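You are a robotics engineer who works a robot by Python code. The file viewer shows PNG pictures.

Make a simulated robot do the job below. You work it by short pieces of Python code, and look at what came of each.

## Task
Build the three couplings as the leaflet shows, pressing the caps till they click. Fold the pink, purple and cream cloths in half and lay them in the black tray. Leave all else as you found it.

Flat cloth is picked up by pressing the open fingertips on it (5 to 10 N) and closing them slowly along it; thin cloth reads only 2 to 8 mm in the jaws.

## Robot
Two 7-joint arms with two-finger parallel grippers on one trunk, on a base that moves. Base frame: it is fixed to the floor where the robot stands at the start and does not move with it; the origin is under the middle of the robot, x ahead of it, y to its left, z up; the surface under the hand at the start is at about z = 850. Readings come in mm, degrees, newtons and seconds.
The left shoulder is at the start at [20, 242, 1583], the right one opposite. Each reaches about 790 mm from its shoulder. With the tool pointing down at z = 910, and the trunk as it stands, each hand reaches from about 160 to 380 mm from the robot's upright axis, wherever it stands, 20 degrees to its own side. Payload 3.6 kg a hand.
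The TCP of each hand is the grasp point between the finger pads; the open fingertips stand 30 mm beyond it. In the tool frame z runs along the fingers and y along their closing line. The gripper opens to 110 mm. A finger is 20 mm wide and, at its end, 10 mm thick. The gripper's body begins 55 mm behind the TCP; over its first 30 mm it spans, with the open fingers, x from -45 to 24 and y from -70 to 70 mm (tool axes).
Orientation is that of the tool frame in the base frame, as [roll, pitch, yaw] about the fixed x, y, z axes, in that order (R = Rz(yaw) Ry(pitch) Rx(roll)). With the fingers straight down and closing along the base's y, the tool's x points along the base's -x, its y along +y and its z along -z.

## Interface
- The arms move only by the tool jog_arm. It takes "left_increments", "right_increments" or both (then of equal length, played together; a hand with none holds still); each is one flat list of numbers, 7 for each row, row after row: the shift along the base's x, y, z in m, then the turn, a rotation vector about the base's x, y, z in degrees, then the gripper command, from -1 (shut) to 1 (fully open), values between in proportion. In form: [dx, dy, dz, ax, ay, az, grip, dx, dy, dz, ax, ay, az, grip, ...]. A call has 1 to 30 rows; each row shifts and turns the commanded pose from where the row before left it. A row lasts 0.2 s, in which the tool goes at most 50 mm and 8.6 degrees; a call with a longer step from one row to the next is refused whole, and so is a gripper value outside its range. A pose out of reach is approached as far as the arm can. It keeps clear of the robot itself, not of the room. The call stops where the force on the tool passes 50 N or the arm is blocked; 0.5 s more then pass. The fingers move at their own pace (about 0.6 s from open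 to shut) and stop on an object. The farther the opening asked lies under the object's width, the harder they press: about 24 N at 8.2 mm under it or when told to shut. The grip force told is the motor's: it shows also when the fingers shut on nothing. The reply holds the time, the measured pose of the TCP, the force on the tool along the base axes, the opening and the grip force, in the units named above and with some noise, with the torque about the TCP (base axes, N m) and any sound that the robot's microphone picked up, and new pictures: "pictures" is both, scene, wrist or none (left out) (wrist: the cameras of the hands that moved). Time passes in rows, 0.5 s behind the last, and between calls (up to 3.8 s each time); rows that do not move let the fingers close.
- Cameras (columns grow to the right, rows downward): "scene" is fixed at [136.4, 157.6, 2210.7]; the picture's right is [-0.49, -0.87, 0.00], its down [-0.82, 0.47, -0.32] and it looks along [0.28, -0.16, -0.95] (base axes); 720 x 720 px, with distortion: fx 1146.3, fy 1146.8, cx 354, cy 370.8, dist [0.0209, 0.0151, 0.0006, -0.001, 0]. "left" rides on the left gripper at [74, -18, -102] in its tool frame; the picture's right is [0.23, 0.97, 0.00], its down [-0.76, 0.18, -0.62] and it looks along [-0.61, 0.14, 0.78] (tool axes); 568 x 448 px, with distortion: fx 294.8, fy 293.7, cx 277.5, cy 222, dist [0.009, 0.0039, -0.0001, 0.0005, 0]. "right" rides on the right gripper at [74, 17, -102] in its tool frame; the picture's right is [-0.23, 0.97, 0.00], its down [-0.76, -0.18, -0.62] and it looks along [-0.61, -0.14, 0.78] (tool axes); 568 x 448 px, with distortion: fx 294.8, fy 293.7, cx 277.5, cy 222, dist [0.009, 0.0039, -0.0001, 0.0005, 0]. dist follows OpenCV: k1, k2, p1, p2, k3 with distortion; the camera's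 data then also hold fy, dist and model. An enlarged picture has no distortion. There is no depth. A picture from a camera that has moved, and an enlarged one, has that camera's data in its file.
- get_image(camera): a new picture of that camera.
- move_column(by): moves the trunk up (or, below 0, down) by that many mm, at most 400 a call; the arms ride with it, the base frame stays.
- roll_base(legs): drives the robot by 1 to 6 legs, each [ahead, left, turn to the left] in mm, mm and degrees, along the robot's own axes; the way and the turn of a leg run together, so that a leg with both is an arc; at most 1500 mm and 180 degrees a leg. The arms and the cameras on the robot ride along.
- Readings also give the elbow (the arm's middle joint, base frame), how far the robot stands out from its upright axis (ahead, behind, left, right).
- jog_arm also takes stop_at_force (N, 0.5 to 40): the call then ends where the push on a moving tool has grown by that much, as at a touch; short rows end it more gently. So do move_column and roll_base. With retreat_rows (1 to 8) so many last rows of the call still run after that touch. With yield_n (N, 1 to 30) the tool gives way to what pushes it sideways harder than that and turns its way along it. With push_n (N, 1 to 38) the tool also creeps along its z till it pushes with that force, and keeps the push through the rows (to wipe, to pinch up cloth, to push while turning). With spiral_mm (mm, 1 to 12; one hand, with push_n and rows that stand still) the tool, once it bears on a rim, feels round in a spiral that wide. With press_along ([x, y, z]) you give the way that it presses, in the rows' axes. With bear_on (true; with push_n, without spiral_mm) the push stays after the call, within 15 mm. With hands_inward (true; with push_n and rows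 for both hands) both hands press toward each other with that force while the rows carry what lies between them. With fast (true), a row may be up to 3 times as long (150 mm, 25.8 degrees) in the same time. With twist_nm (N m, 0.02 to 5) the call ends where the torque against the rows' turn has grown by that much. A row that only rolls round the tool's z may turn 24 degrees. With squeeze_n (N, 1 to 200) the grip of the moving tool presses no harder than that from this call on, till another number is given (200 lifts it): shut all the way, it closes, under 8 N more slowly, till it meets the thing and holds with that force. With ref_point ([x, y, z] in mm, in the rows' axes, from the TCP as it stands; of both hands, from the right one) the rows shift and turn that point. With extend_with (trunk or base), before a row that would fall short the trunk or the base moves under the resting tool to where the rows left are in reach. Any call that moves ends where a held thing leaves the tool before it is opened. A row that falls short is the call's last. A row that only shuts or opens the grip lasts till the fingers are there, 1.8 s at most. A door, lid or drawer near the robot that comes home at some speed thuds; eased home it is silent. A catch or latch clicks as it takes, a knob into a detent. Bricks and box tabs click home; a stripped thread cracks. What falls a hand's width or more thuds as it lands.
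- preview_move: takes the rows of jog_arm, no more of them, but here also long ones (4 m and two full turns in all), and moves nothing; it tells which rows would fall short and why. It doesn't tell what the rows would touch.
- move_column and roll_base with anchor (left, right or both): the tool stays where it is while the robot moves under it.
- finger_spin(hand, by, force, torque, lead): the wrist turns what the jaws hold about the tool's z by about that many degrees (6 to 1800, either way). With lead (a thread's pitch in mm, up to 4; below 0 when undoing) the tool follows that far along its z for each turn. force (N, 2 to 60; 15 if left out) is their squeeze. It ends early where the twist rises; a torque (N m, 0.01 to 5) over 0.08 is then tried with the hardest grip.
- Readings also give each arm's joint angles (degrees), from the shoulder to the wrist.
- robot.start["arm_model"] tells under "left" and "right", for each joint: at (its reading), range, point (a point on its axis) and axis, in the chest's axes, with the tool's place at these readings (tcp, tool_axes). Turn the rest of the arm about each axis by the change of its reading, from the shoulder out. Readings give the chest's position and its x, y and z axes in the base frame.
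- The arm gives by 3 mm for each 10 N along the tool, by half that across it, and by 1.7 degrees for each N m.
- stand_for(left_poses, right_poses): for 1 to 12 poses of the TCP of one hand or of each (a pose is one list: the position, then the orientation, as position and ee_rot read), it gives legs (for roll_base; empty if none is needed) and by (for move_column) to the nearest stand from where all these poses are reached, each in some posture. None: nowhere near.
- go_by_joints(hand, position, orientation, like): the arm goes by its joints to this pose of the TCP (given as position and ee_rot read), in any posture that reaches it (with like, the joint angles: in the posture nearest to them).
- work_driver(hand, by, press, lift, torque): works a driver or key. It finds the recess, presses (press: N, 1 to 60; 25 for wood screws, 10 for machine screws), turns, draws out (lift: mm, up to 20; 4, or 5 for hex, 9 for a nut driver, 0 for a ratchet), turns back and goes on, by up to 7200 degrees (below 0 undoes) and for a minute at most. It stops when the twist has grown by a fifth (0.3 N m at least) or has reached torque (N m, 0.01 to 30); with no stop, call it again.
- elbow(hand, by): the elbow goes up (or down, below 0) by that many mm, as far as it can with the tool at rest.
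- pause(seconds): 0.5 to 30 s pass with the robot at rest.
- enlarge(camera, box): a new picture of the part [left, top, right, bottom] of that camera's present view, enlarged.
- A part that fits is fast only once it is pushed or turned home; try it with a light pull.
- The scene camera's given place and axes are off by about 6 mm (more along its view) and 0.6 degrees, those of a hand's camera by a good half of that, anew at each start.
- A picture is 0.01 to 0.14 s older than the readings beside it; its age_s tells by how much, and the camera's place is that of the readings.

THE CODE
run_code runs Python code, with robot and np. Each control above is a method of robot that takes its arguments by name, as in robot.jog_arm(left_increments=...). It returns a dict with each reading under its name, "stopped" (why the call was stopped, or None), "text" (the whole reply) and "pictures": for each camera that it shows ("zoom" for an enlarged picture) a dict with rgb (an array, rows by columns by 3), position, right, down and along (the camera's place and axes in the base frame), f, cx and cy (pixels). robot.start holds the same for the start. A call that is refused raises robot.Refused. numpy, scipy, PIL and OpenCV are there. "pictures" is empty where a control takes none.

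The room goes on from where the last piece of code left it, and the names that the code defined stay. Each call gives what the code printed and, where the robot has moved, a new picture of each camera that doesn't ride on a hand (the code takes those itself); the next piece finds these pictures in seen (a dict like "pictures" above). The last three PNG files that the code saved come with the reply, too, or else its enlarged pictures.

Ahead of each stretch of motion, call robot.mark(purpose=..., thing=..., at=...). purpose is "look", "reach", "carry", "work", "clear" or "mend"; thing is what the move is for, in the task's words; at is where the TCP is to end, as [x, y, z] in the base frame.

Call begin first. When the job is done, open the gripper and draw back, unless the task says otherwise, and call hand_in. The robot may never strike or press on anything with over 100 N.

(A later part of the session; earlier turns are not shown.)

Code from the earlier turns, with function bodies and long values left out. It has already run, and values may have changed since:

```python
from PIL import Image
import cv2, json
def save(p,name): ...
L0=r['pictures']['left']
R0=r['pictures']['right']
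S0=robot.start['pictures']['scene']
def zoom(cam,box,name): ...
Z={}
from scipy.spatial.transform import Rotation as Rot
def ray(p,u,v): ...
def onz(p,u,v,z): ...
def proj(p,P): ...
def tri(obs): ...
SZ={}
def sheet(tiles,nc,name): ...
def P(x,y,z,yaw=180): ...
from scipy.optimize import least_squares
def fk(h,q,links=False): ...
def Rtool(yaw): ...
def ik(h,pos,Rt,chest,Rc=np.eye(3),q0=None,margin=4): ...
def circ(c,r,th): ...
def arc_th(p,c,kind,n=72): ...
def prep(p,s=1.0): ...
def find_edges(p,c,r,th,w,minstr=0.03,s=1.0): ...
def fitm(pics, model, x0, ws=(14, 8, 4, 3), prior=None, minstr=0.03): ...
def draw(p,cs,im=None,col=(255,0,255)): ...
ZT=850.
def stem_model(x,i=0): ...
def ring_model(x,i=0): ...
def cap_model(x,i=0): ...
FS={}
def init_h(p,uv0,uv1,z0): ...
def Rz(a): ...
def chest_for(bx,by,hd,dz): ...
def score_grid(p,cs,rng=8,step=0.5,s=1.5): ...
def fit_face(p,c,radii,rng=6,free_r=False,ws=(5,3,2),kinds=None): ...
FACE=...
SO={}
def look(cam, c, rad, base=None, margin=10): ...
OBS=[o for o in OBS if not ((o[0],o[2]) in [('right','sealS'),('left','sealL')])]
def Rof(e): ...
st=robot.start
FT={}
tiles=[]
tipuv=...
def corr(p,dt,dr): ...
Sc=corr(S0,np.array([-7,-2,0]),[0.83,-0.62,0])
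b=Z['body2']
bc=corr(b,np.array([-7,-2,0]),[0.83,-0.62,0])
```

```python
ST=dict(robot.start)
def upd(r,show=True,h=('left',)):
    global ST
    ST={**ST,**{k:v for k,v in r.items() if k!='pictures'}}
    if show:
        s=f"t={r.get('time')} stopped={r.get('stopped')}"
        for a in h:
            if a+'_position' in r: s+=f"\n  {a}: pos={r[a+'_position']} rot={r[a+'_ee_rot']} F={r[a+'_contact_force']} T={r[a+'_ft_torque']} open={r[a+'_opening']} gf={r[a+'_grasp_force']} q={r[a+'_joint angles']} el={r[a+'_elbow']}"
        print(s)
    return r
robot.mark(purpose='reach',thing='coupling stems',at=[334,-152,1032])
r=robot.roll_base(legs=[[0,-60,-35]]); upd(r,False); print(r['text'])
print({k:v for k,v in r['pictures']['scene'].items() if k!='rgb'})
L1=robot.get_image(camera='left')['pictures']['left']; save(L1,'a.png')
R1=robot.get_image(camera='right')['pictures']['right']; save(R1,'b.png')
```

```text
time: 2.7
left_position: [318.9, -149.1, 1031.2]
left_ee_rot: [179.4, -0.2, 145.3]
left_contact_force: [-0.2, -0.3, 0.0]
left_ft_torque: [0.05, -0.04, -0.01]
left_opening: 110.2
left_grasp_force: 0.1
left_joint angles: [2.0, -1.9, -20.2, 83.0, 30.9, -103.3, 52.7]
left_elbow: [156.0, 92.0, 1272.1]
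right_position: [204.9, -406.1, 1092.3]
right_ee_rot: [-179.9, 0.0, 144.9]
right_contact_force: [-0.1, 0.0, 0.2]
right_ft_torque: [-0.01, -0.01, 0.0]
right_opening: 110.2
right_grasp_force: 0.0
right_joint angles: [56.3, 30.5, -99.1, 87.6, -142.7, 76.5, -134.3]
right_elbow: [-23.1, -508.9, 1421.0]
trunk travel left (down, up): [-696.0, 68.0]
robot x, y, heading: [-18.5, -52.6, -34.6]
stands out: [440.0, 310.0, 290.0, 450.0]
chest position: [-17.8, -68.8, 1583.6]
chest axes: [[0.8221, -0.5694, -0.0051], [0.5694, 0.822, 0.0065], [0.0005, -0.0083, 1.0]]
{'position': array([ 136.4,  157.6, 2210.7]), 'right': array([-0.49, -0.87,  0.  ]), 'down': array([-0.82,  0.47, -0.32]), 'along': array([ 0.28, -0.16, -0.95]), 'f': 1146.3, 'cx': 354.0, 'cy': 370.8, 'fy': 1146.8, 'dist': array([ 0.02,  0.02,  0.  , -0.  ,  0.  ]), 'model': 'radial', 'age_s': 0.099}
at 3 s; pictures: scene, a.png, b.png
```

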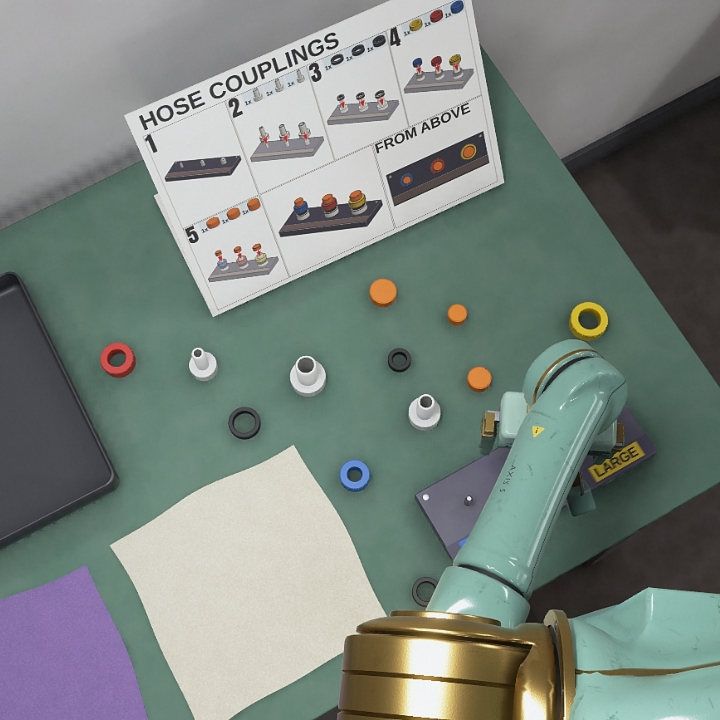

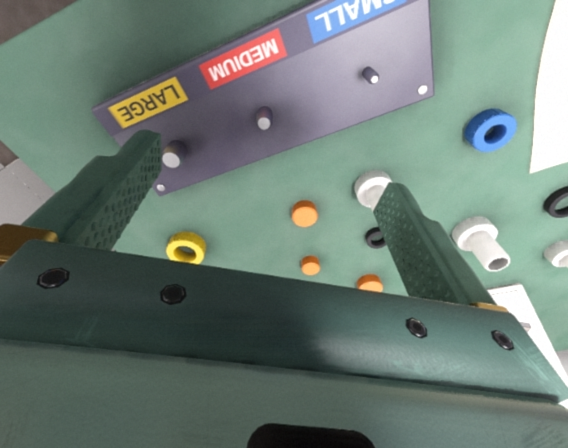

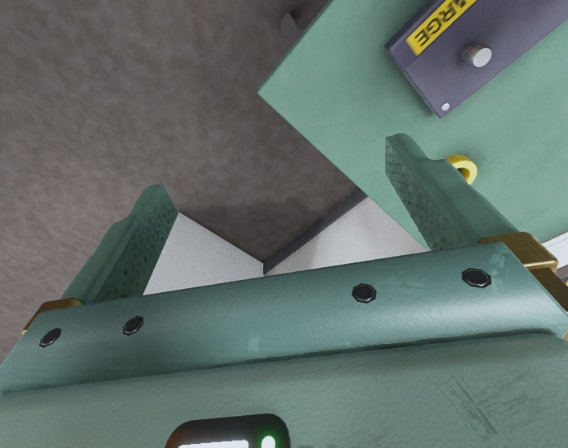

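```python
S1=seen['scene']
VIEW={('left',0):(np.array(st['left_position']),Rof(st['left_ee_rot'])),('right',0):(np.array(st['right_position']),Rof(st['right_ee_rot'])),
      ('left',1):(np.array(ST['left_position']),Rof(ST['left_ee_rot'])),('right',1):(np.array(ST['right_position']),Rof(ST['right_ee_rot']))}
tiles=[]
for n,(u,v) in dict(capM=(480,377),yellow=(589,318),blue=(354,474)).items():
    p=robot.enlarge(camera='scene',box=[u-30,v-30,u+30,v+30])['pictures']['zoom']; SZ[n]=p
    h,rs=FACE[n]; c=onz(S1,u,v,ZT+h); c,r,e,cs=fit_face(p,c,rs,3,True); SO[n]=(p,c,r); print(n,c,r,e)
    tiles.append(cv2.resize(draw(p,cs)[76:644],(355,280),interpolation=cv2.INTER_AREA))
for cam,base,lst in [('left',L1,dict(pinS=(375,78),pinM=(265,125),pinL=(172,161),scr1=(422,90),scr2=(161,188),capM=(304,215),capS=(310,267),blue=(492,133),stemL=(498,264),yellow=(186,251))),
                     ('right',R1,dict(pinL=(481,57),scr2=(445,107)))]:
    for n,uv in lst.items():
        h,rs=FACE[n]; c=onz(base,*uv,ZT+h); p=look(cam,c,rs[-1],base)
        c,s,e,cs=fit_face(p,c,rs,2.5); OBS.append((cam,1,n,p,c,s[0])); print(cam,n,c,s,round(e,2), c-SO[n][1] if n in SO else '')
        tiles.append(cv2.resize(draw(p,cs),(355,280),interpolation=cv2.INTER_AREA))
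sheet(tiles,4,'a.png')
```

```text
capM [ 447.29 -196.96  863.2 ] [14.59] 0.2811311979531549
yellow [ 444.64 -356.77  868.  ] [14.49 22.67] 0.6940652956253571
blue [416.11  -1.68 868.  ] [ 9.57 17.22] 0.25086003544597035
left pinS [326.81 -70.99 888.  ] [1.01] 0.06 [ 6.43 30.87  0.  ]
left pinM [ 326.51 -163.18  888.  ] [1.] 0.06 [ 6.29 29.65  0.  ]
left pinL [ 326.21 -254.57  888.  ] [1.] 0.12 [ 6.03 29.42  0.  ]
left scr1 [356.75 -30.59 868.  ] [1.03] 0.52 [ 6.75 31.16  0.  ]
left scr2 [ 355.61 -293.18  868.  ] [1.07] 0.23 [ 5.56 31.09  0.  ]
left capM [ 452.48 -166.48  863.2 ] [1.] 0.23 [ 5.2  30.48  0.  ]
left capS [ 539.26 -186.75  863.2 ] [1.] 0.24 [ 4.9  30.94  0.  ]
left blue [422.82  28.9  868.  ] [1.01] 0.32 [ 6.72 30.59  0.  ]
left stemL [564.15  19.19 906.  ] [1.01] 0.24 [10.07 31.37  0.  ]
left yellow [ 447.63 -322.75  868.  ] [1.02] 0.79 [ 2.98 34.01  0.  ]
right pinL [ 327.6  -264.31  888.  ] [1.] 0.14 [ 7.41 19.67  0.  ]
right scr2 [ 356.09 -305.59  868.  ] [1.05] 0.35 [ 6.04 18.67  0.  ]
at 3 s; pictures: a.png
```

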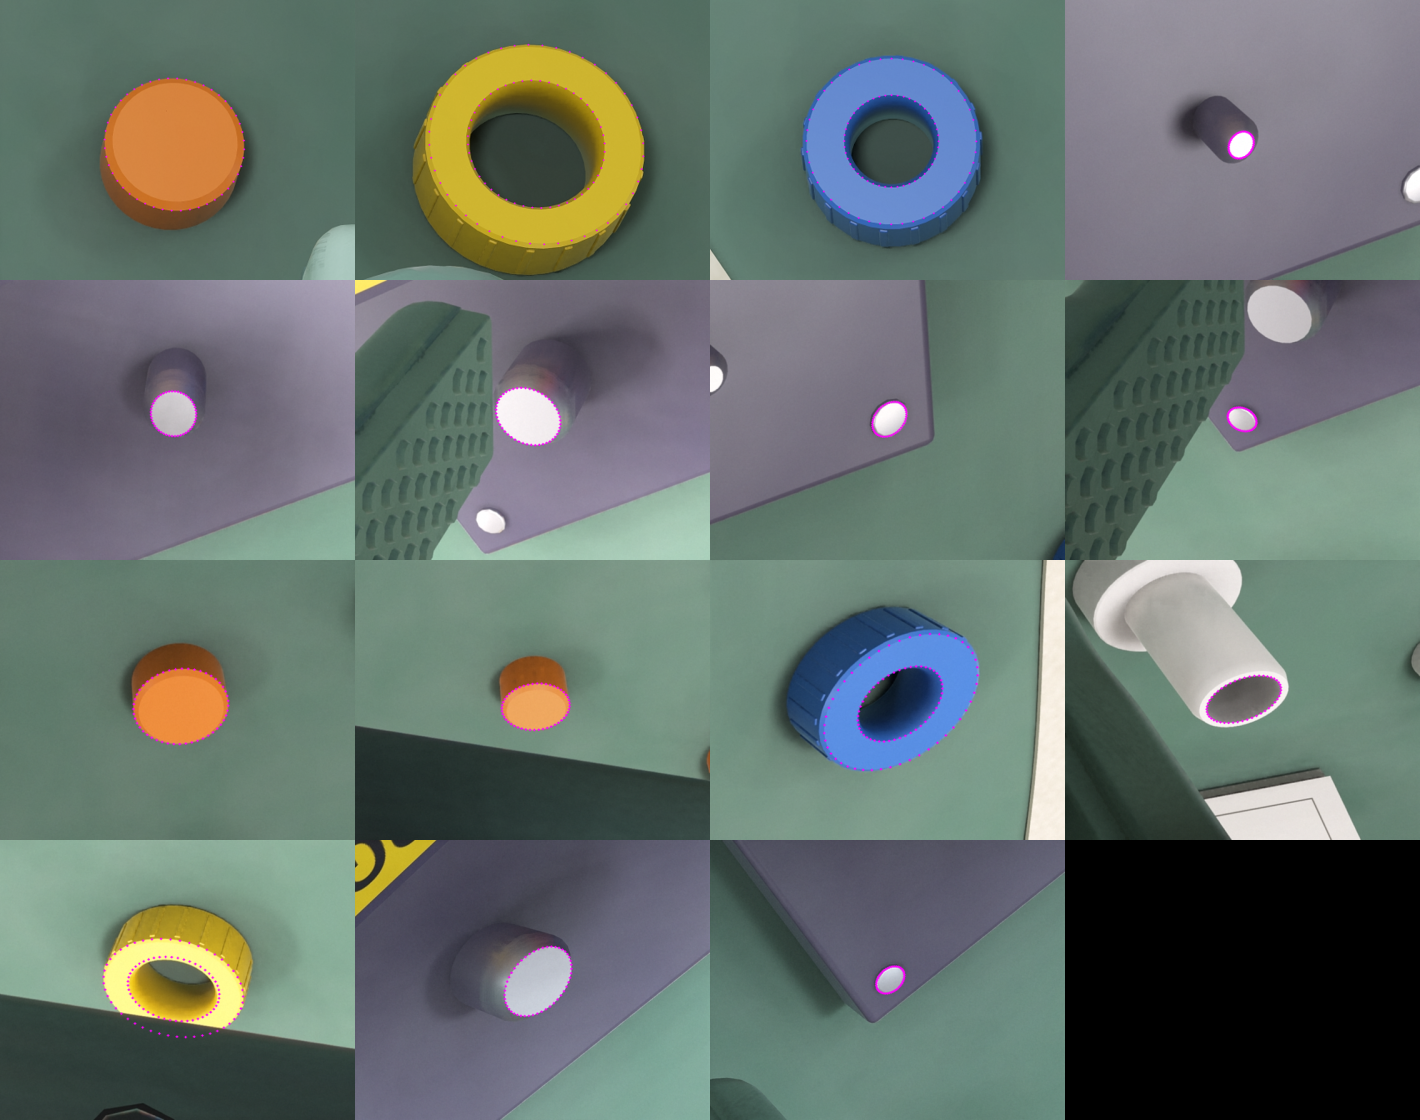

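```python
OBS=[o for o in OBS if not (o[2]=='yellow' and o[0]=='left')]
FL={}
for n,rf in (('stemS',17),('stemM',19.5),('stemL',22)):
    FL[n]=fit_face(SZ[n],[*FS[n][:2],ZT+14.4],[rf],0,True,kinds=[[(-130,130)]])[0]
names=list(SO.keys())
def kind(n): return {'red':'col','blue':'col','yellow':'col'}.get(n,n[:-1])
kinds=['stem','col','seal','cap','pin','scr']; H0=dict(stem=56,col=18,seal=10.4,cap=13.2,pin=38,scr=18)
def bundle(OBS,VIEW):
    views=sorted({(o[0],o[1]) for o in OBS})
    def unpack(x):
        d={};i=0
        d['sc']=x[i:i+6];i+=6
        for c in ('left','right'): d[c]=x[i:i+6];i+=6
        for v in views: d[v]=x[i:i+6];i+=6
        d['zt']=850+x[i];i+=1
        d['h']={k:H0[k]+x[i+j] for j,k in enumerate(kinds)};i+=len(kinds)
        d['half']=55.1+x[i];d['fw']=9.7+x[i+1];d['hf']=14.4+x[i+2];i+=3
        d['P']={n:np.r_[SO[n][1][:2]+[7,22]+x[i+2*j:i+2*j+2],d['zt']+d['h'][kind(n)]] for j,n in enumerate(names)}
        return d
    rv=lambda a:Rot.from_rotvec(np.radians(a)).as_matrix()
    def res(x):
        d=unpack(x);o=[]
        o+=list(d['sc'][:3]/[5,5,9])+list(d['sc'][3:]/0.6)
        for c in ('left','right'): o+=list(d[c][:3]/3.5)+list(d[c][3:]/0.35)
        for v in views: o+=list(d[v][:3]/2.5)+list(d[v][3:]/0.3)
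        o+=[(d['zt']-850)/4,(d['half']-55.1)/0.8,(d['fw']-9.7)/0.5,(d['hf']-14.4)/0.7]
        o+=[(d['h'][k]-H0[k])/s for k,s in zip(kinds,[3,1.5,0.7,0.7,6,6])]
        Rs=rv(d['sc'][3:]); Cs=np.array(S0['position'])
        for n in names:
            for told,true in [(SO[n][1],d['P'][n])]+([(FL[n],np.r_[d['P'][n][:2],d['zt']+d['hf']])] if n in FL else []):
                u=Rs@(told-Cs);u/=np.linalg.norm(u); w=true-Cs-d['sc'][:3]
                o+=list(np.cross(u,w)/(0.3 if n in('red','yellow','scr1','scr2') else 0.1))
        for cam,vi,n,p,c,s in OBS:
            tp,Rt=VIEW[cam,vi]; Rk=rv(d[cam,vi][3:])
            C=tp+d[cam,vi][:3]+Rk@(np.array(p['position'])-tp+Rt@d[cam][:3])
            u=Rk@Rt@rv(d[cam][3:])@Rt.T@(c-p['position']); L=np.linalg.norm(u); u/=L; w=d['P'][n]-C
            o+=list(np.cross(u,w)/(0.4 if n in('yellow','scr1','scr2') else 0.2))
        for cam in ('left','right'):
            tp,Rt=VIEW[cam,0]
            for sy in (-1,1):
                q=corr(FT[cam,sy],Rt@d[cam][:3],Rt@d[cam][3:])
                for sx,uv in zip((1,-1),tipuv[cam,sy]): o+=list((proj(q,tp+Rt@[sx*d['fw'],sy*d['half'],30])[0]-uv)/2.5)
        return np.array(o)
    n=18+6*len(views)+1+len(kinds)+3+2*len(names)
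    s=least_squares(res,np.zeros(n),loss='soft_l1',f_scale=2.5); return unpack(s.x),s
BD,s=bundle(OBS,VIEW)
print(s.cost,len(s.fun),np.abs(s.fun).max())
for k,v in BD.items():
    if k=='P':
        for n,p in v.items(): print(n,p)
    else: print(k,v)
```

```text
12.085388556515877 203 1.7167344988658222
sc [ 2.91  2.1   8.26  1.03 -0.17 -0.02]
left [-2.21  2.22  2.76  0.22 -0.24  0.23]
right [ 0.44  1.63 -0.28 -0.31 -0.01 -0.27]
('left', 0) [ 2.23 -2.88  1.23 -0.17 -0.11  0.01]
('left', 1) [-1.36 -2.73  0.82 -0.32  0.04 -0.  ]
('right', 0) [-0.44  2.73 -1.42  0.06 -0.09  0.2 ]
('right', 1) [-1.06  2.23 -0.19  0.1   0.05  0.12]
zt 847.2327467597345
h {'stem': np.float64(57.64945695408324), 'col': np.float64(17.50940200760982), 'seal': np.float64(10.306521553543773), 'cap': np.float64(12.891646155503292), 'pin': np.float64(42.569157603265545), 'scr': np.float64(20.268574119429548)}
half 55.94443225989658
fw 9.756275820223944
hf 14.645946279563745
stemS [642.35 119.03 904.88]
stemM [451.1  -90.14 904.88]
stemL [563.41  12.35 904.88]
red [702.71 208.68 864.74]
blue [425.11  23.47 864.74]
sealS [527.47 -99.01 857.54]
sealM [262.46  18.65 857.54]
sealL [551.8  108.73 857.54]
capL [ 616.1  -126.43  860.12]
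capS [ 543.02 -193.04  860.12]
pinS [327.55 -76.48 889.8 ]
pinM [ 327.16 -167.21  889.8 ]
pinL [ 326.86 -257.9   889.8 ]
scr1 [357.92 -36.38 867.5 ]
scr2 [ 357.   -298.42  867.5 ]
capM [ 455.57 -172.21  860.12]
yellow [ 452.22 -331.76  864.74]
at 3 s; pictures: none, as the robot has not moved
```

```python
PP={n:p.copy() for n,p in BD['P'].items()}
CAL={c:BD[c].copy() for c in ('left','right')}
def fixcam(p,cam,state=None):
    s=state or ST; Rt=Rof(s[cam+'_ee_rot']); return corr(p,Rt@CAL[cam][:3],Rt@CAL[cam][3:])
def fixscene(p): return corr(p,BD['sc'][:3],BD['sc'][3:])
robot.mark(purpose='reach',thing='coupling stems',at=[319,-149,1031])
upd(robot.elbow(hand='left',by=90))
r=upd(robot.move_column(by=-260,anchor='both'),h=('left','right')); print(r['text'][-400:])
```

```text
t=4.7 stopped=None
  left: pos=[319.9, -148.3, 1031.2] rot=[179.3, 0.0, 145.4] F=[-0.5, 0.1, -0.2] T=[-0.02, -0.06, -0.01] open=110.2 gf=0.1 q=[41.4, 25.5, -91.9, 83.3, 67.2, -77.1, 90.8] el=[358.0, 109.1, 1361.0]
t=9.2 stopped=None
  left: pos=[319.4, -148.7, 1031.7] rot=[179.6, 0.0, 145.5] F=[0.3, -0.2, 0.2] T=[0.02, 0.05, 0.0] open=110.2 gf=0.2 q=[71.9, 37.6, -88.4, 125.9, 105.3, -110.5, 123.8] el=[451.1, 117.2, 1228.0]
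  right: pos=[204.9, -405.9, 1092.7] rot=[180.0, 0.0, 144.9] F=[-0.1, 0.0, 0.0] T=[0.0, -0.02, 0.0] open=110.2 gf=0.0 q=[87.7, 41.9, -91.4, 120.0, -130.1, 106.6, -135.2] el=[-22.9, -574.0, 1299.2]
g: 110.2
right_grasp_force: 0.0
right_joint angles: [87.7, 41.9, -91.4, 120.0, -130.1, 106.6, -135.2]
right_elbow: [-22.9, -574.0, 1299.2]
trunk travel left (down, up): [-436.0, 328.0]
robot x, y, heading: [-18.5, -52.6, -34.6]
stands out: [440.0, 310.0, 460.0, 500.0]
chest position: [-2.2, -77.3, 1324.9]
chest axes: [[0.8209, -0.5682, -0.0568], [0.5694, 0.8221, 0.0062], [0.0432, -0.0374, 0.9984]]
at 9 s; pictures: scene
```

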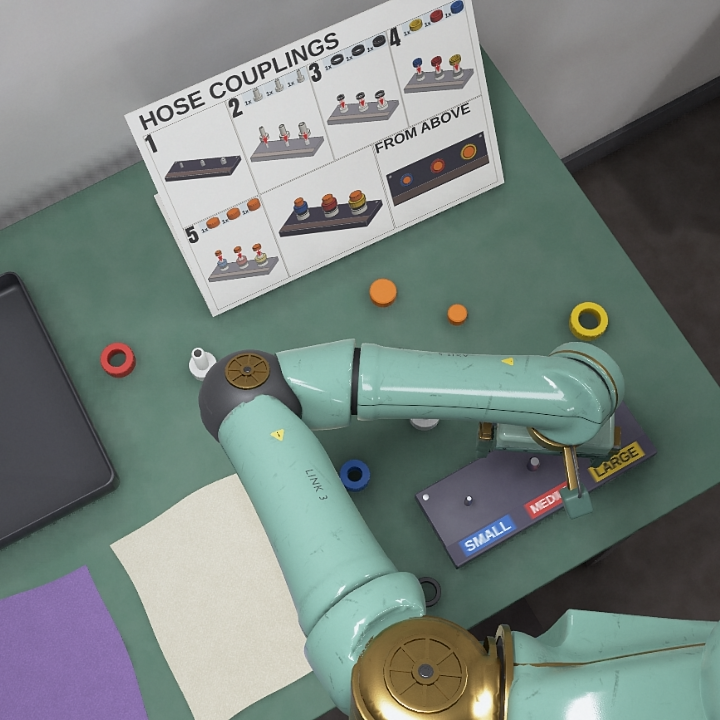

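```python
GR={'left':1.0,'right':1.0}
def g_of(w): return float(np.clip(w/55.-1,-1,1))
def cur(h): return np.array(ST[h+'_position'],float),Rof(ST[h+'_ee_rot'])
def blend(pts,rad):
    pts=[np.array(p,float) for p in pts]; out=[pts[0]]
    for i in range(1,len(pts)-1):
        a,b,c=pts[i-1],pts[i],pts[i+1]; la=np.linalg.norm(b-a); lc=np.linalg.norm(c-b)
        if la<1e-6 or lc<1e-6: out.append(b); continue
        p0=b+(a-b)/la*min(rad,la*0.5); p2=b+(c-b)/lc*min(rad,lc*0.5)
        for t in np.linspace(0,1,12): out.append((1-t)**2*p0+2*t*(1-t)*b+t*t*p2)
    out.append(pts[-1]); return np.array(out)
def plan(h,pts,R=None,grip=None,step=40,n=None,rad=35,gspan=(0,1),rspan=(0,1),ease=True):
    p0,R0_=cur(h); C=blend([p0]+list(pts),rad); s=np.r_[0,np.cumsum(np.linalg.norm(np.diff(C,axis=0),axis=1))]
    rv=np.zeros(3) if R is None else Rot.from_matrix(R@R0_.T).as_rotvec(degrees=True)
    k=1.3 if ease else 1.0
    if n is None: n=int(max(1,np.ceil(k*s[-1]/step),np.ceil(k*np.linalg.norm(rv)/7.5/(rspan[1]-rspan[0]))))
    t=np.arange(n+1)/n
    u=0.45*t+0.55*(3*t*t-2*t**3) if ease else t
    Q=np.stack([np.interp(u*s[-1],s,C[:,i]) for i in range(3)],1) if s[-1]>1e-9 else np.repeat(C[:1],n+1,0)
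    ur=np.clip((u-rspan[0])/(rspan[1]-rspan[0]),0,1)
    g0=GR[h]; g1=g0 if grip is None else grip
    rows=[]
    for i in range(n):
        g=g1 if t[i+1]>gspan[0] else g0
        rows.append([*((Q[i+1]-Q[i])/1000),*(rv*(ur[i+1]-ur[i])),g])
    return rows
def flat(rows): return [float(v) for r in rows for v in r]
def still(h,n,g=None): return [[0,0,0,0,0,0,GR[h] if g is None else g] for _ in range(n)]
def jog(left=None,right=None,show=True,**kw):
    a={}
    if left is not None and right is not None:
        n=max(len(left),len(right))
        left=left+[[0]*6+[left[-1][6]]]*(n-len(left)); right=right+[[0]*6+[right[-1][6]]]*(n-len(right))
    if left is not None: a['left_increments']=flat(left)
    if right is not None: a['right_increments']=flat(right)
    r=robot.jog_arm(**a,**kw)
    if left is not None: GR['left']=left[-1][6]
    if right is not None: GR['right']=right[-1][6]
    upd(r,show,[h for h,x in (('left',left),('right',right)) if x is not None])
    ex={k:v for k,v in r.items() if k not in robot.start and k!='pictures'}
    if ex and show: print('  extra:',ex)
    return r
YAW=145; RD=Rtool(YAW)
def pv(h,pts,R=None):
    p0,R0_=cur(h); rows=[]
    for i,p in enumerate(pts):
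        rv=Rot.from_matrix(R@R0_.T).as_rotvec(degrees=True) if (i==0 and R is not None) else np.zeros(3)
        rows.append([*((np.array(p)-p0)/1000),*rv,GR[h]]); p0=np.array(p,float)
    return robot.preview_move(**{h+'_increments':flat(rows)})['text']
for n,p in PP.items():
    if n.startswith('scr'): continue
    print(n,pv('left',[[p[0],p[1],985],[p[0],p[1],880]],RD))
```

```text
stemS every row is in reach
stemM every row is in reach
stemL every row is in reach
red left hand would fall short: row 2 (row 2: the arm is stretched; short by 21.0 mm and 0.0 degrees; the last pose is in reach with the trunk moved by -150.0 mm; with extend_with the robot looks for a place from which the rows are in reach)
blue every row is in reach
sealS every row is in reach
sealM left hand would fall short: row 1, 2 (row 1: joint 4 at its end (1 is at the shoulder); short by 62.0 mm and 0.0 degrees; another posture of the arm reaches the last pose; with extend_with the robot looks for a place from which the rows are in reach)
sealL every row is in reach
capL every row is in reach
capS every row is in reach
pinS every row is in reach
pinM every row is in reach
pinL every row is in reach
capM every row is in reach
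yellow every row is in reach
at 9 s; pictures: scene
```

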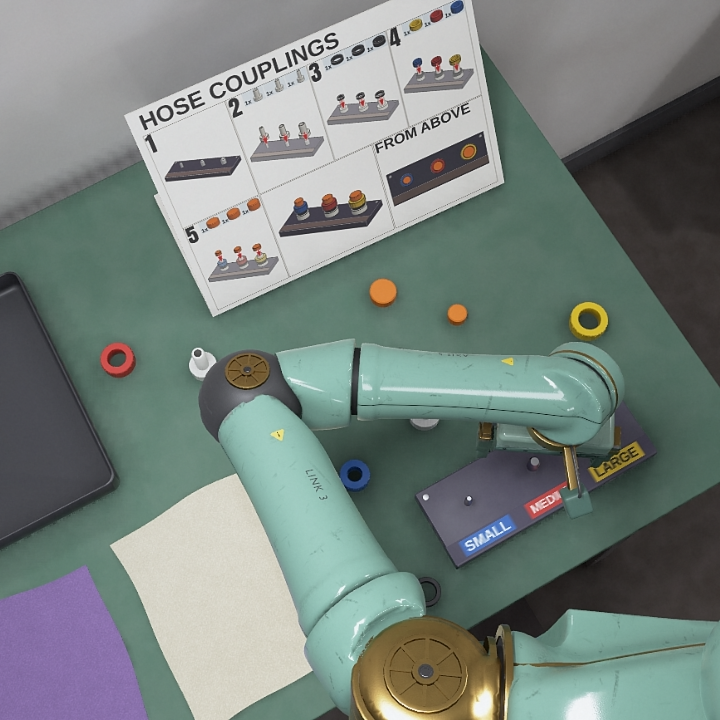

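```python
ZT0=BD['zt']; HH=dict(BD['h']); HH['flange']=BD['hf']
RAD=dict(stemS=[4.95],stemM=[7.48],stemL=[9.96],pinS=[2.44],pinM=[4.96],pinL=[7.47],red=[12.05,19.7],blue=[9.57,17.22],yellow=[14.53,22.2],
         sealS=[9.6,13.75],sealM=[12.07,16.22],sealL=[14.53,18.7],capS=[12.1],capM=[14.6],capL=[17.1])
k_=(2210.7+BD['sc'][2]-ZT0)/(2210.7-850)
RAD={n:[r*k_ for r in v] for n,v in RAD.items()}; RF={'S':17.0*k_,'M':19.55*k_,'L':22.02*k_}; print(k_,RAD,RF)
def base_pic(cam):
    return fixcam(robot.get_image(camera=cam)['pictures'][cam],cam)
def zoom_at(cam,c,rad,base,margin=8):
    return fixcam(look(cam,c,rad,base,margin),cam)
def depth_fix(p,c,s):
    # true centre if the apparent scale s is due to distance
    o=np.array(p['position']); return o+(c-o)/s
def meas(cam,c,radii,base=None,rng=5,kinds=None,tiles=None,margin=8,label=''):
    base=base or base_pic(cam); p=zoom_at(cam,c,max(radii),base,margin)
    c1,s,e,cs=fit_face(p,c,radii,rng,kinds=kinds)
    c2=depth_fix(p,c1,s[0])
    print(f'  {label} on-plane {c1} scale {s[0]:.4f} by-size {c2} err {e:.2f}')
    if tiles is not None: tiles.append(draw(p,cs))
    return c1,c2,p
robot.mark(purpose='reach',thing='small stem',at=[642,119,880])
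p=PP['stemS']
jog(left=plan('left',[[p[0]-15,p[1]-12,985],[p[0],p[1],945]],RD,g_of(58)),right=plan('right',[[140,-500,1092]],n=8))
b=base_pic('left'); tiles=[b['rgb']]
c1,c2,_=meas('left',PP['stemS'],RAD['stemS'],b,tiles=tiles,label='bore')
f1,f2,_=meas('left',[c1[0],c1[1],ZT0+HH['flange']],[RF['S']],b,2,kinds=[[(-115,115)]],tiles=tiles,label='flange')
sheet(tiles,2,'a.png')
```

```text
1.0081033762130749 {'stemS': [np.float64(4.990111712254721)], 'stemM': [np.float64(7.540613254073801)], 'stemL': [np.float64(10.040709627082228)], 'pinS': [np.float64(2.4597722379599025)], 'pinM': [np.float64(5.000192746016851)], 'pinL': [np.float64(7.530532220311669)], 'red': [np.float64(12.147645683367553), np.float64(19.859636511397575)], 'blue': [np.float64(9.647549310359127), np.float64(17.35954013838915)], 'yellow': [np.float64(14.647742056375977), np.float64(22.37989495193026)], 'sealS': [np.float64(9.677792411645518), np.float64(13.86142142292978)], 'sealM': [np.float64(12.167807750891814), np.float64(16.351436762176075)], 'sealL': [np.float64(14.647742056375977), np.float64(18.8515331351845)], 'capS': [np.float64(12.198050852178206)], 'capM': [np.float64(14.718309292710893)], 'capL': [np.float64(17.23856773324358)]} {'S': np.float64(17.137757395622273), 'M': np.float64(19.708421004965615), 'L': np.float64(22.19843634421191)}
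t=13.4 stopped=None
  left: pos=[641.7, 120.9, 943.4] rot=[179.9, -0.2, 144.7] F=[-0.4, 0.2, 0.2] T=[-0.02, -0.07, -0.01] open=57.8 gf=0.0 q=[55.7, 65.4, -72.1, 69.5, 105.3, -82.2, 26.2] el=[413.0, 270.0, 1236.1]
  right: pos=[139.8, -498.3, 1091.4] rot=[180.0, 0.0, 144.9] F=[-0.2, 0.2, -0.1] T=[-0.02, -0.02, 0.01] open=110.2 gf=0.0 q=[89.4, 61.8, -93.7, 122.6, -127.6, 103.0, -150.7] el=[-130.1, -591.1, 1309.8]
  extra: {"left joints allow a turn about the tool's z of": [200.0, -140.0], "right joints allow a turn about the tool's z of": [350.0, -20.0]}
  bore on-plane [641.59 121.14 904.88] scale 1.0144 by-size [640.63 121.54 906.85] err 0.07
  flange on-plane [641.41 121.23 861.88] scale 1.0158 by-size [640.37 121.66 864.69] err 0.12
Traceback (most recent call last):
  File "code21", line 27, in <module>
    sheet(tiles,2,'a.png')
    ~~~~~^^^^^^^^^^^^^^^^^
  File "code6", line 12, in sheet
    for i,t in enumerate(tiles): im[i//nc*h:i//nc*h+h,i%nc*w:i%nc*w+w]=t
                                 ~~^^^^^^^^^^^^^^^^^^^^^^^^^^^^^^^^^^^
ValueError: could not broadcast input array from shape (447,568,3) into shape (448,568,3)
at 13 s; pictures: scene, 104_zoom.png, 105_zoom.png
```

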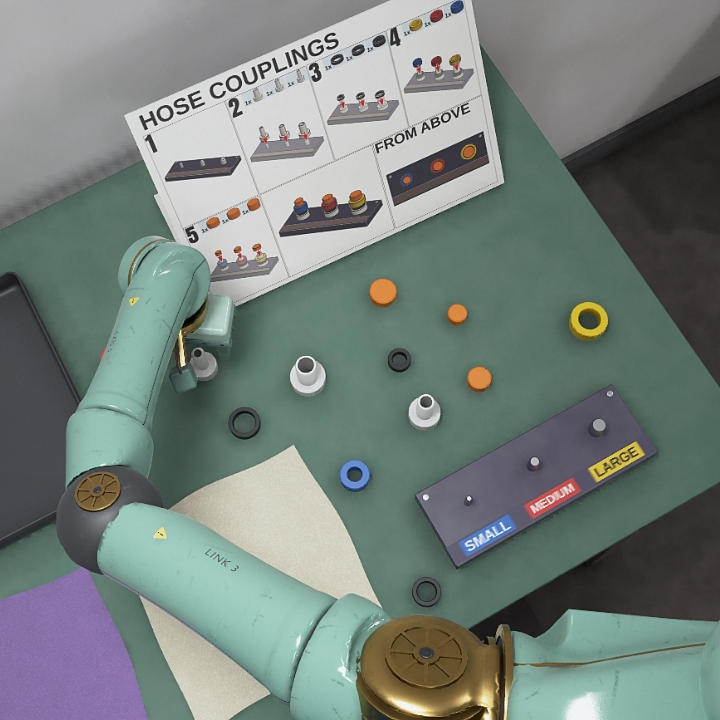

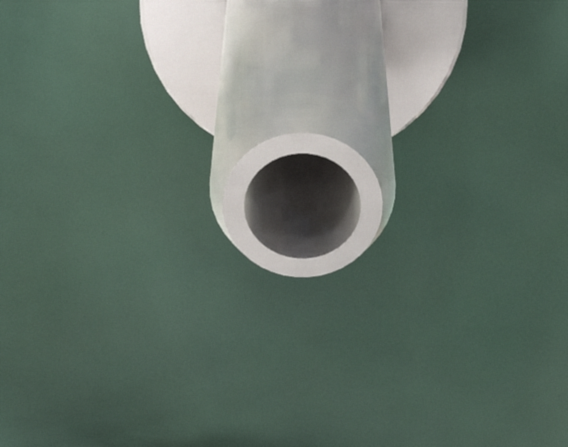

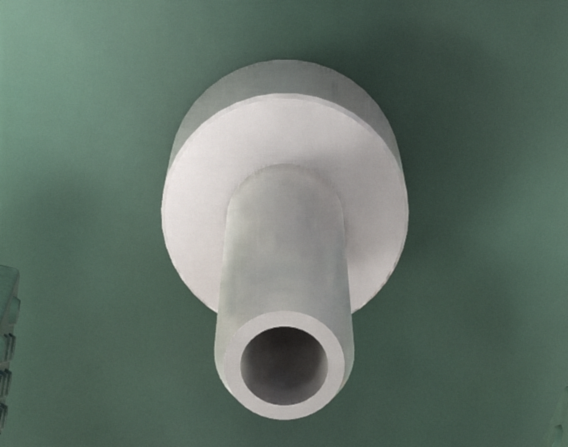

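```python
def sheet(tiles,nc,name):
    h,w=tiles[0].shape[:2]; nr=(len(tiles)+nc-1)//nc
    im=np.zeros((nr*h,nc*w,3),np.uint8)
    for i,t in enumerate(tiles): im[i//nc*h:i//nc*h+h,i%nc*w:i%nc*w+w]=t if t.shape[:2]==(h,w) else cv2.resize(t,(w,h))
    Image.fromarray(im).save(name)
def intool(h,P): p,R=cur(h); return R.T@(np.array(P)-p)
def fromtool(h,v): p,R=cur(h); return p+R@np.array(v,float)
def stem_inhand(sz,ztab,tiles):
    b=base_pic('left'); tiles.append(b['rgb']); p,_=cur('left')
    c1,c2,_=meas('left',[p[0],p[1],ztab+HH['stem']],RAD['stem'+sz],b,4,tiles=tiles,label='bore')
    f1,f2,_=meas('left',[c1[0],c1[1],ztab+HH['flange']],[RF[sz]],b,2,kinds=[[(-60,60),(-130,-112),(112,130)]],tiles=tiles,label='flange')
    print('  in tool: bore',intool('left',c1),intool('left',c2),'flange',intool('left',f1),intool('left',f2))
    return intool('left',c2),intool('left',f2)
jog(left=plan('left',[[640.5,121.6,882.5]],RD,step=25)+still('left',1))
jog(left=still('left',1,-1))
tiles=[]; tb,tf=stem_inhand('S',849.7,tiles); sheet(tiles,2,'a.png')
```

```text
t=14.7 stopped=None
  left: pos=[640.0, 121.3, 882.1] rot=[179.9, 0.1, 145.2] F=[0.0, 0.0, -0.1] T=[0.01, -0.01, 0.0] open=57.8 gf=0.1 q=[50.4, 59.0, -71.8, 59.6, 101.9, -73.7, 19.7] el=[412.9, 247.2, 1205.1]
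  extra: {"left joints allow a turn about the tool's z of": [190.0, -150.0]}
t=15.3 stopped=None
  left: pos=[640.0, 121.2, 882.1] rot=[179.8, 0.0, 145.3] F=[-0.4, 0.0, 0.8] T=[0.06, 0.02, 0.0] open=32.6 gf=23.7 q=[50.4, 58.9, -71.9, 59.6, 101.8, -73.9, 19.8] el=[412.9, 247.2, 1205.1]
  extra: {'left_mean force': [-0.01, 0.06, 0.24], 'right_mean force': [-0.19, 0.21, -0.03], "left joints allow a turn about the tool's z of": [190.0, -150.0]}
  bore on-plane [640.87 121.19 907.35] scale 1.0062 by-size [640.45 121.36 907.81] err 0.10
  flange on-plane [640.61 121.12 864.35] scale 1.0049 by-size [640.27 121.26 864.92] err 0.18
  in tool: bore [ -0.73   0.57 -25.25] [ -0.28   0.47 -25.7 ] flange [-0.55  0.22 17.75] [-0.19  0.15 17.18]
at 15 s; pictures: scene, a.png
```

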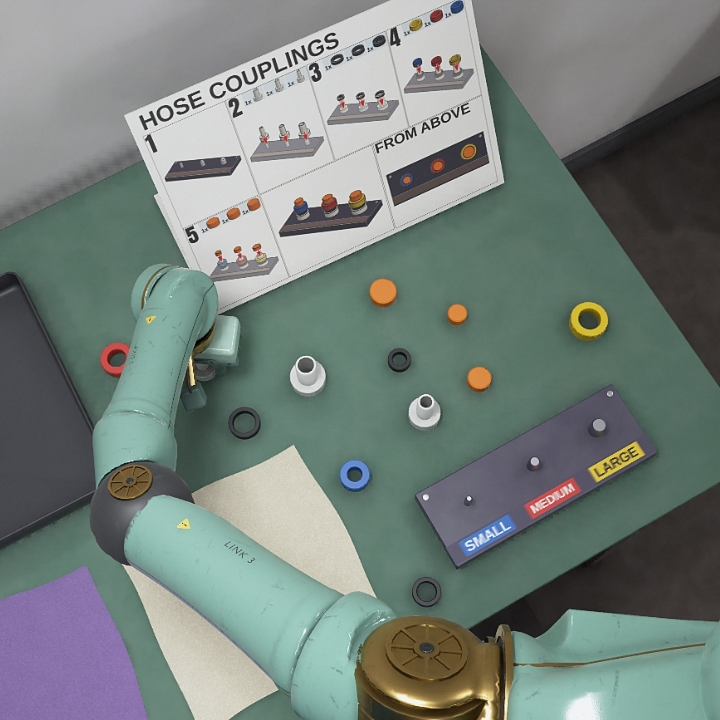

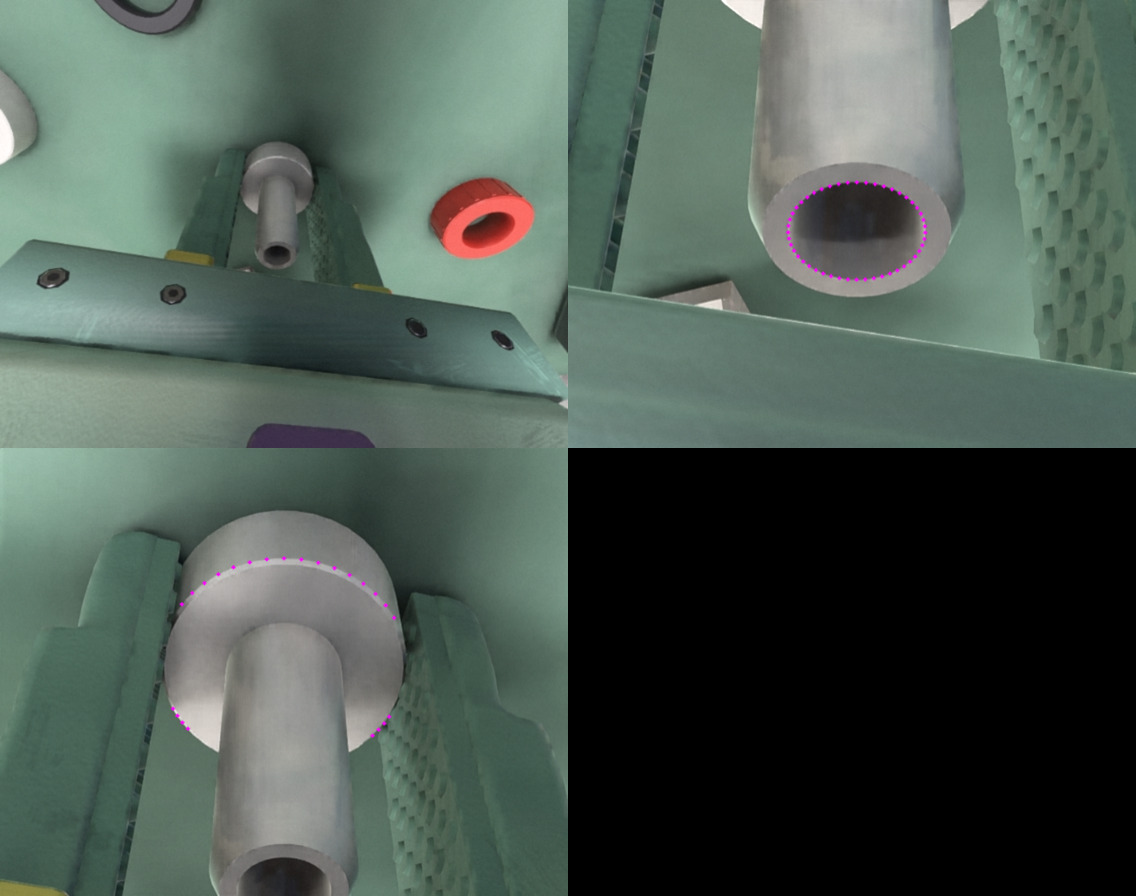

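```python
def locate(items,base,tiles,rng=5,off0=(0,0,0)):
    # items: name -> (nominal 3D centre, radii); solves a common shift
    obs=[]; off=np.array(off0,float)
    for n,(c,rs) in items.items():
        c=np.array(c,float); c1,c2,p=meas('left',c+off,rs,base,rng,tiles=tiles,label=n); obs.append((n,c,np.array(p['position']),c1,c2,rs))
    def res(t):
        o=[]
        for n,c,C,c1,c2,rs in obs:
            u=(c1-C)/np.linalg.norm(c1-C); w=c+t-C
            o+=list(np.cross(u,w)/0.2); o.append((np.linalg.norm(w)-np.linalg.norm(c2-C))/(8./max(rs)+0.3))
        return o
    s=least_squares(res,np.zeros(3),loss='soft_l1'); t=s.x
    out={n:C+(c1-C)*((c+t)[2]-C[2])/(c1-C)[2] for n,c,C,c1,c2,rs in obs}
    print('  shift',t,'res',np.round(s.fun,1)); print('  ',out); return t,out
robot.mark(purpose='carry',thing='small stem',at=[327,-76,899])
jog(left=plan('left',[[640,121.2,968],[348,-91,960]],RD))
b=base_pic('left'); tiles=[b['rgb']]
t,o=locate({n:(PP[n],RAD[n]) for n in ('pinS','pinM')},b,tiles,off0=(0,2,1))
sheet(tiles,2,'a.png')
```

```text
t=18.9 stopped=None
  left: pos=[348.8, -91.1, 959.9] rot=[-179.9, 0.1, 144.8] F=[-0.2, -0.1, -0.1] T=[0.02, -0.02, 0.0] open=32.6 gf=24.3 q=[57.3, 49.1, -85.7, 124.7, 89.0, -101.3, 107.2] el=[427.9, 193.0, 1192.0]
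  extra: {"left joints allow a turn about the tool's z of": [280.0, -60.0]}
  pinS on-plane [330.64 -76.67 890.8 ] scale 1.0020 by-size [330.54 -76.64 891.14] err 0.08
  pinM on-plane [ 330.73 -167.9   890.8 ] scale 1.0000 by-size [ 330.73 -167.9   890.8 ] err 0.11
  shift [ 3.13 -0.15  1.76] res [-0.1 -1.3  0.1 -0.1  0.2  0.9 -0.5 -0.5]
   {'pinS': array([330.41, -76.6 , 891.56]), 'pinM': array([ 330.5 , -167.42,  891.56])}
at 19 s; pictures: scene, a.png
```

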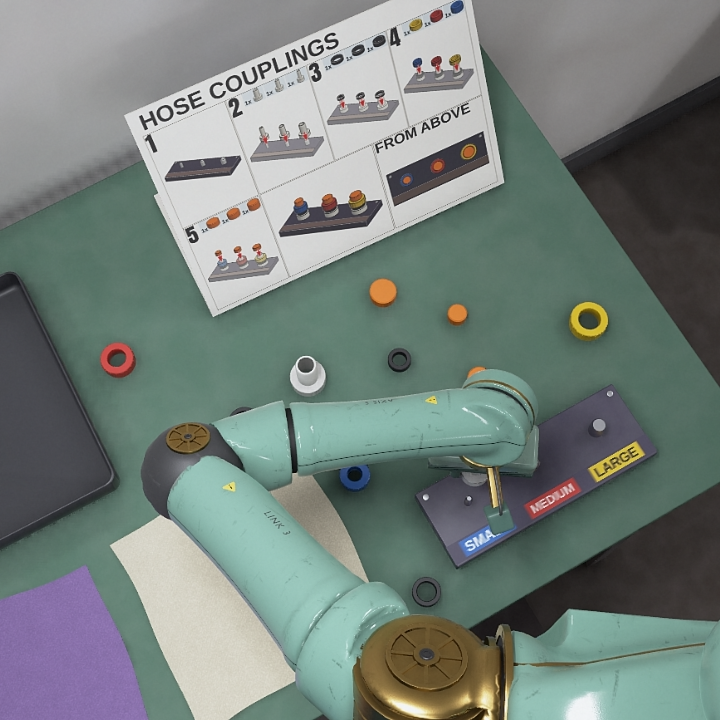

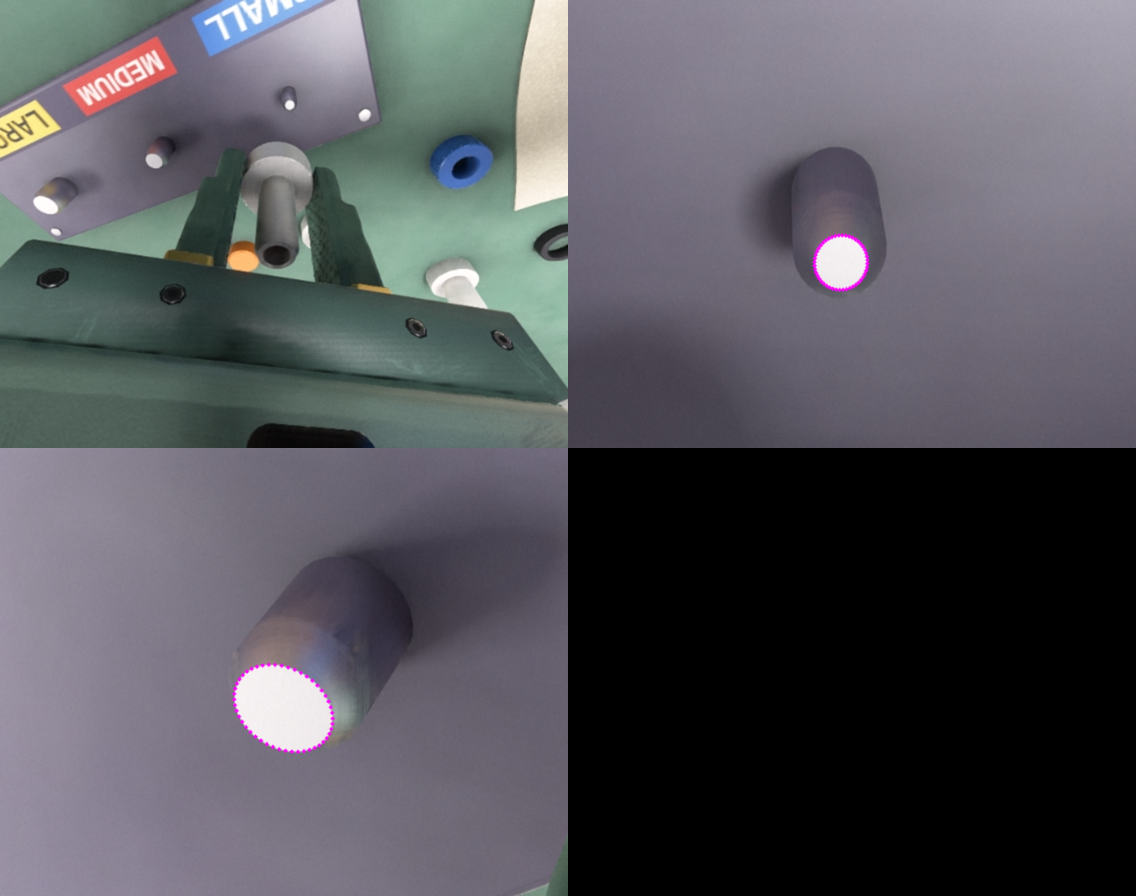

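```python
def over(h,target,held,gap,R=None):
    R=RD if R is None else R
    return np.array(target,float)+[0,0,gap]-R@np.array(held,float)
def down(h,dist,force=5,xy=None,R=None,stepmm=5,**kw):
    p,R0_=cur(h); n=int(np.ceil(dist/stepmm)); rows=[[0,0,-dist/n/1000,0,0,0,GR[h]] for _ in range(n)]
    if xy is not None: rows[0][0]=(xy[0]-p[0])/1000; rows[0][1]=(xy[1]-p[1])/1000
    if R is not None: rows[0][3:6]=Rot.from_matrix(R@R0_.T).as_rotvec(degrees=True)
    return jog(**{h:rows},stop_at_force=force,**kw)
tg=over('left',o['pinS'],[-0.2,0.1,31.8],8); print(tg)
jog(left=plan('left',[tg+[0,0,10],tg],RD,step=15))
r=down('left',38,5,tg[:2],RD)
b=base_pic('left'); save(b,'a.png')
```

```text
[330.19 -76.57 931.36]
t=20.1 stopped=None
  left: pos=[329.9, -77.1, 931.2] rot=[-179.9, 0.1, 144.8] F=[0.0, -0.1, -0.3] T=[0.01, -0.01, 0.0] open=32.6 gf=24.2 q=[52.4, 49.5, -87.6, 125.3, 81.6, -98.3, 107.5] el=[418.1, 202.0, 1176.1]
  extra: {"left joints allow a turn about the tool's z of": [280.0, -60.0]}
t=22.2 stopped=stopped in row 8 (left hand): the force on the tool changed by as much as was asked; the commanded pose now lies on the row's line, as far along as the tool got
  left: pos=[329.8, -76.1, 901.4] rot=[180.0, 0.1, 145.3] F=[0.1, -0.1, 0.0] T=[0.0, 0.01, -0.01] open=32.6 gf=24.2 q=[49.0, 48.2, -88.1, 120.9, 76.6, -94.3, 104.7] el=[410.0, 200.0, 1163.0]
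  extra: {"left joints allow a turn about the tool's z of": [280.0, -70.0], 'stopped in row 8 (left hand)': "the force on the tool changed by as much as was asked; the commanded pose now lies on the row's line, as far along as the tool got"}
at 22 s; pictures: scene, a.png
```

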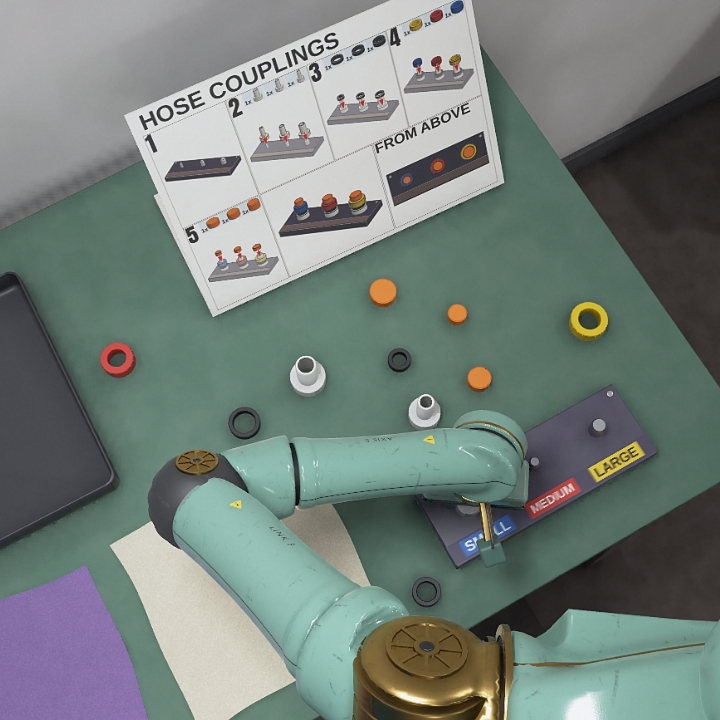

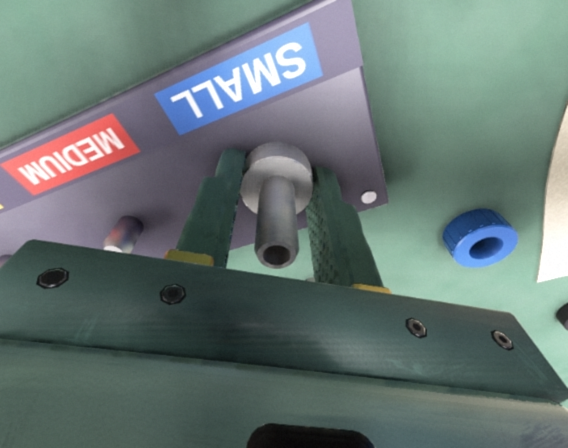

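```python
def release_to(h,w,pts,grip=None,R=None,step=40,**kw):
    jog(**{h:still(h,1,g_of(w))},show=False)
    return jog(**{h:plan(h,pts,RD if R is None else R,grip,step=step,gspan=(0.4,1),**kw)})
def stem_hover(sz,off=(1,0,2)):
    b=base_pic('left'); tiles=[b['rgb']]
    c1,c2,_=meas('left',PP['stem'+sz]+off,RAD['stem'+sz],b,tiles=tiles,label='bore')
    f1,f2,_=meas('left',[c1[0],c1[1],c1[2]-HH['stem']+HH['flange']],[RF[sz]],b,2,kinds=[[(-115,115)]],tiles=tiles,label='flange')
    sheet(tiles,3,'a.png'); zt=((c2[2]-HH['stem'])+(f2[2]-HH['flange']))/2; xy=(c2[:2]+f2[:2])/2; print('  xy',xy,'table',zt); return xy,zt
robot.mark(purpose='clear',thing='small stem',at=[330,-76,975])
jog(left=still('left',1,g_of(60)),show=False)
robot.mark(purpose='reach',thing='medium stem',at=[451,-90,882])
p=PP['stemM']
jog(left=plan('left',[[330,-76,978],[p[0]-10,p[1],978],[p[0]+1,p[1],945]],RD,rad=22))
xy,zt=stem_hover('M')
```

```text
t=24.8 stopped=None
  left: pos=[452.6, -90.2, 944.7] rot=[179.9, -0.1, 144.8] F=[0.0, -0.4, 0.0] T=[0.06, 0.0, 0.0] open=59.8 gf=0.2 q=[57.9, 50.6, -80.0, 106.0, 92.5, -94.7, 83.9] el=[430.1, 199.1, 1199.0]
  extra: {"left joints allow a turn about the tool's z of": [250.0, -80.0]}
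  bore on-plane [452.61 -88.72 906.88] scale 0.9954 by-size [452.93 -88.85 906.24] err 0.12
  flange on-plane [453.   -88.94 863.88] scale 0.9996 by-size [453.02 -88.95 863.81] err 0.13
  xy [452.98 -88.9 ] table 848.8811096697787
at 25 s; pictures: scene, a.png
```

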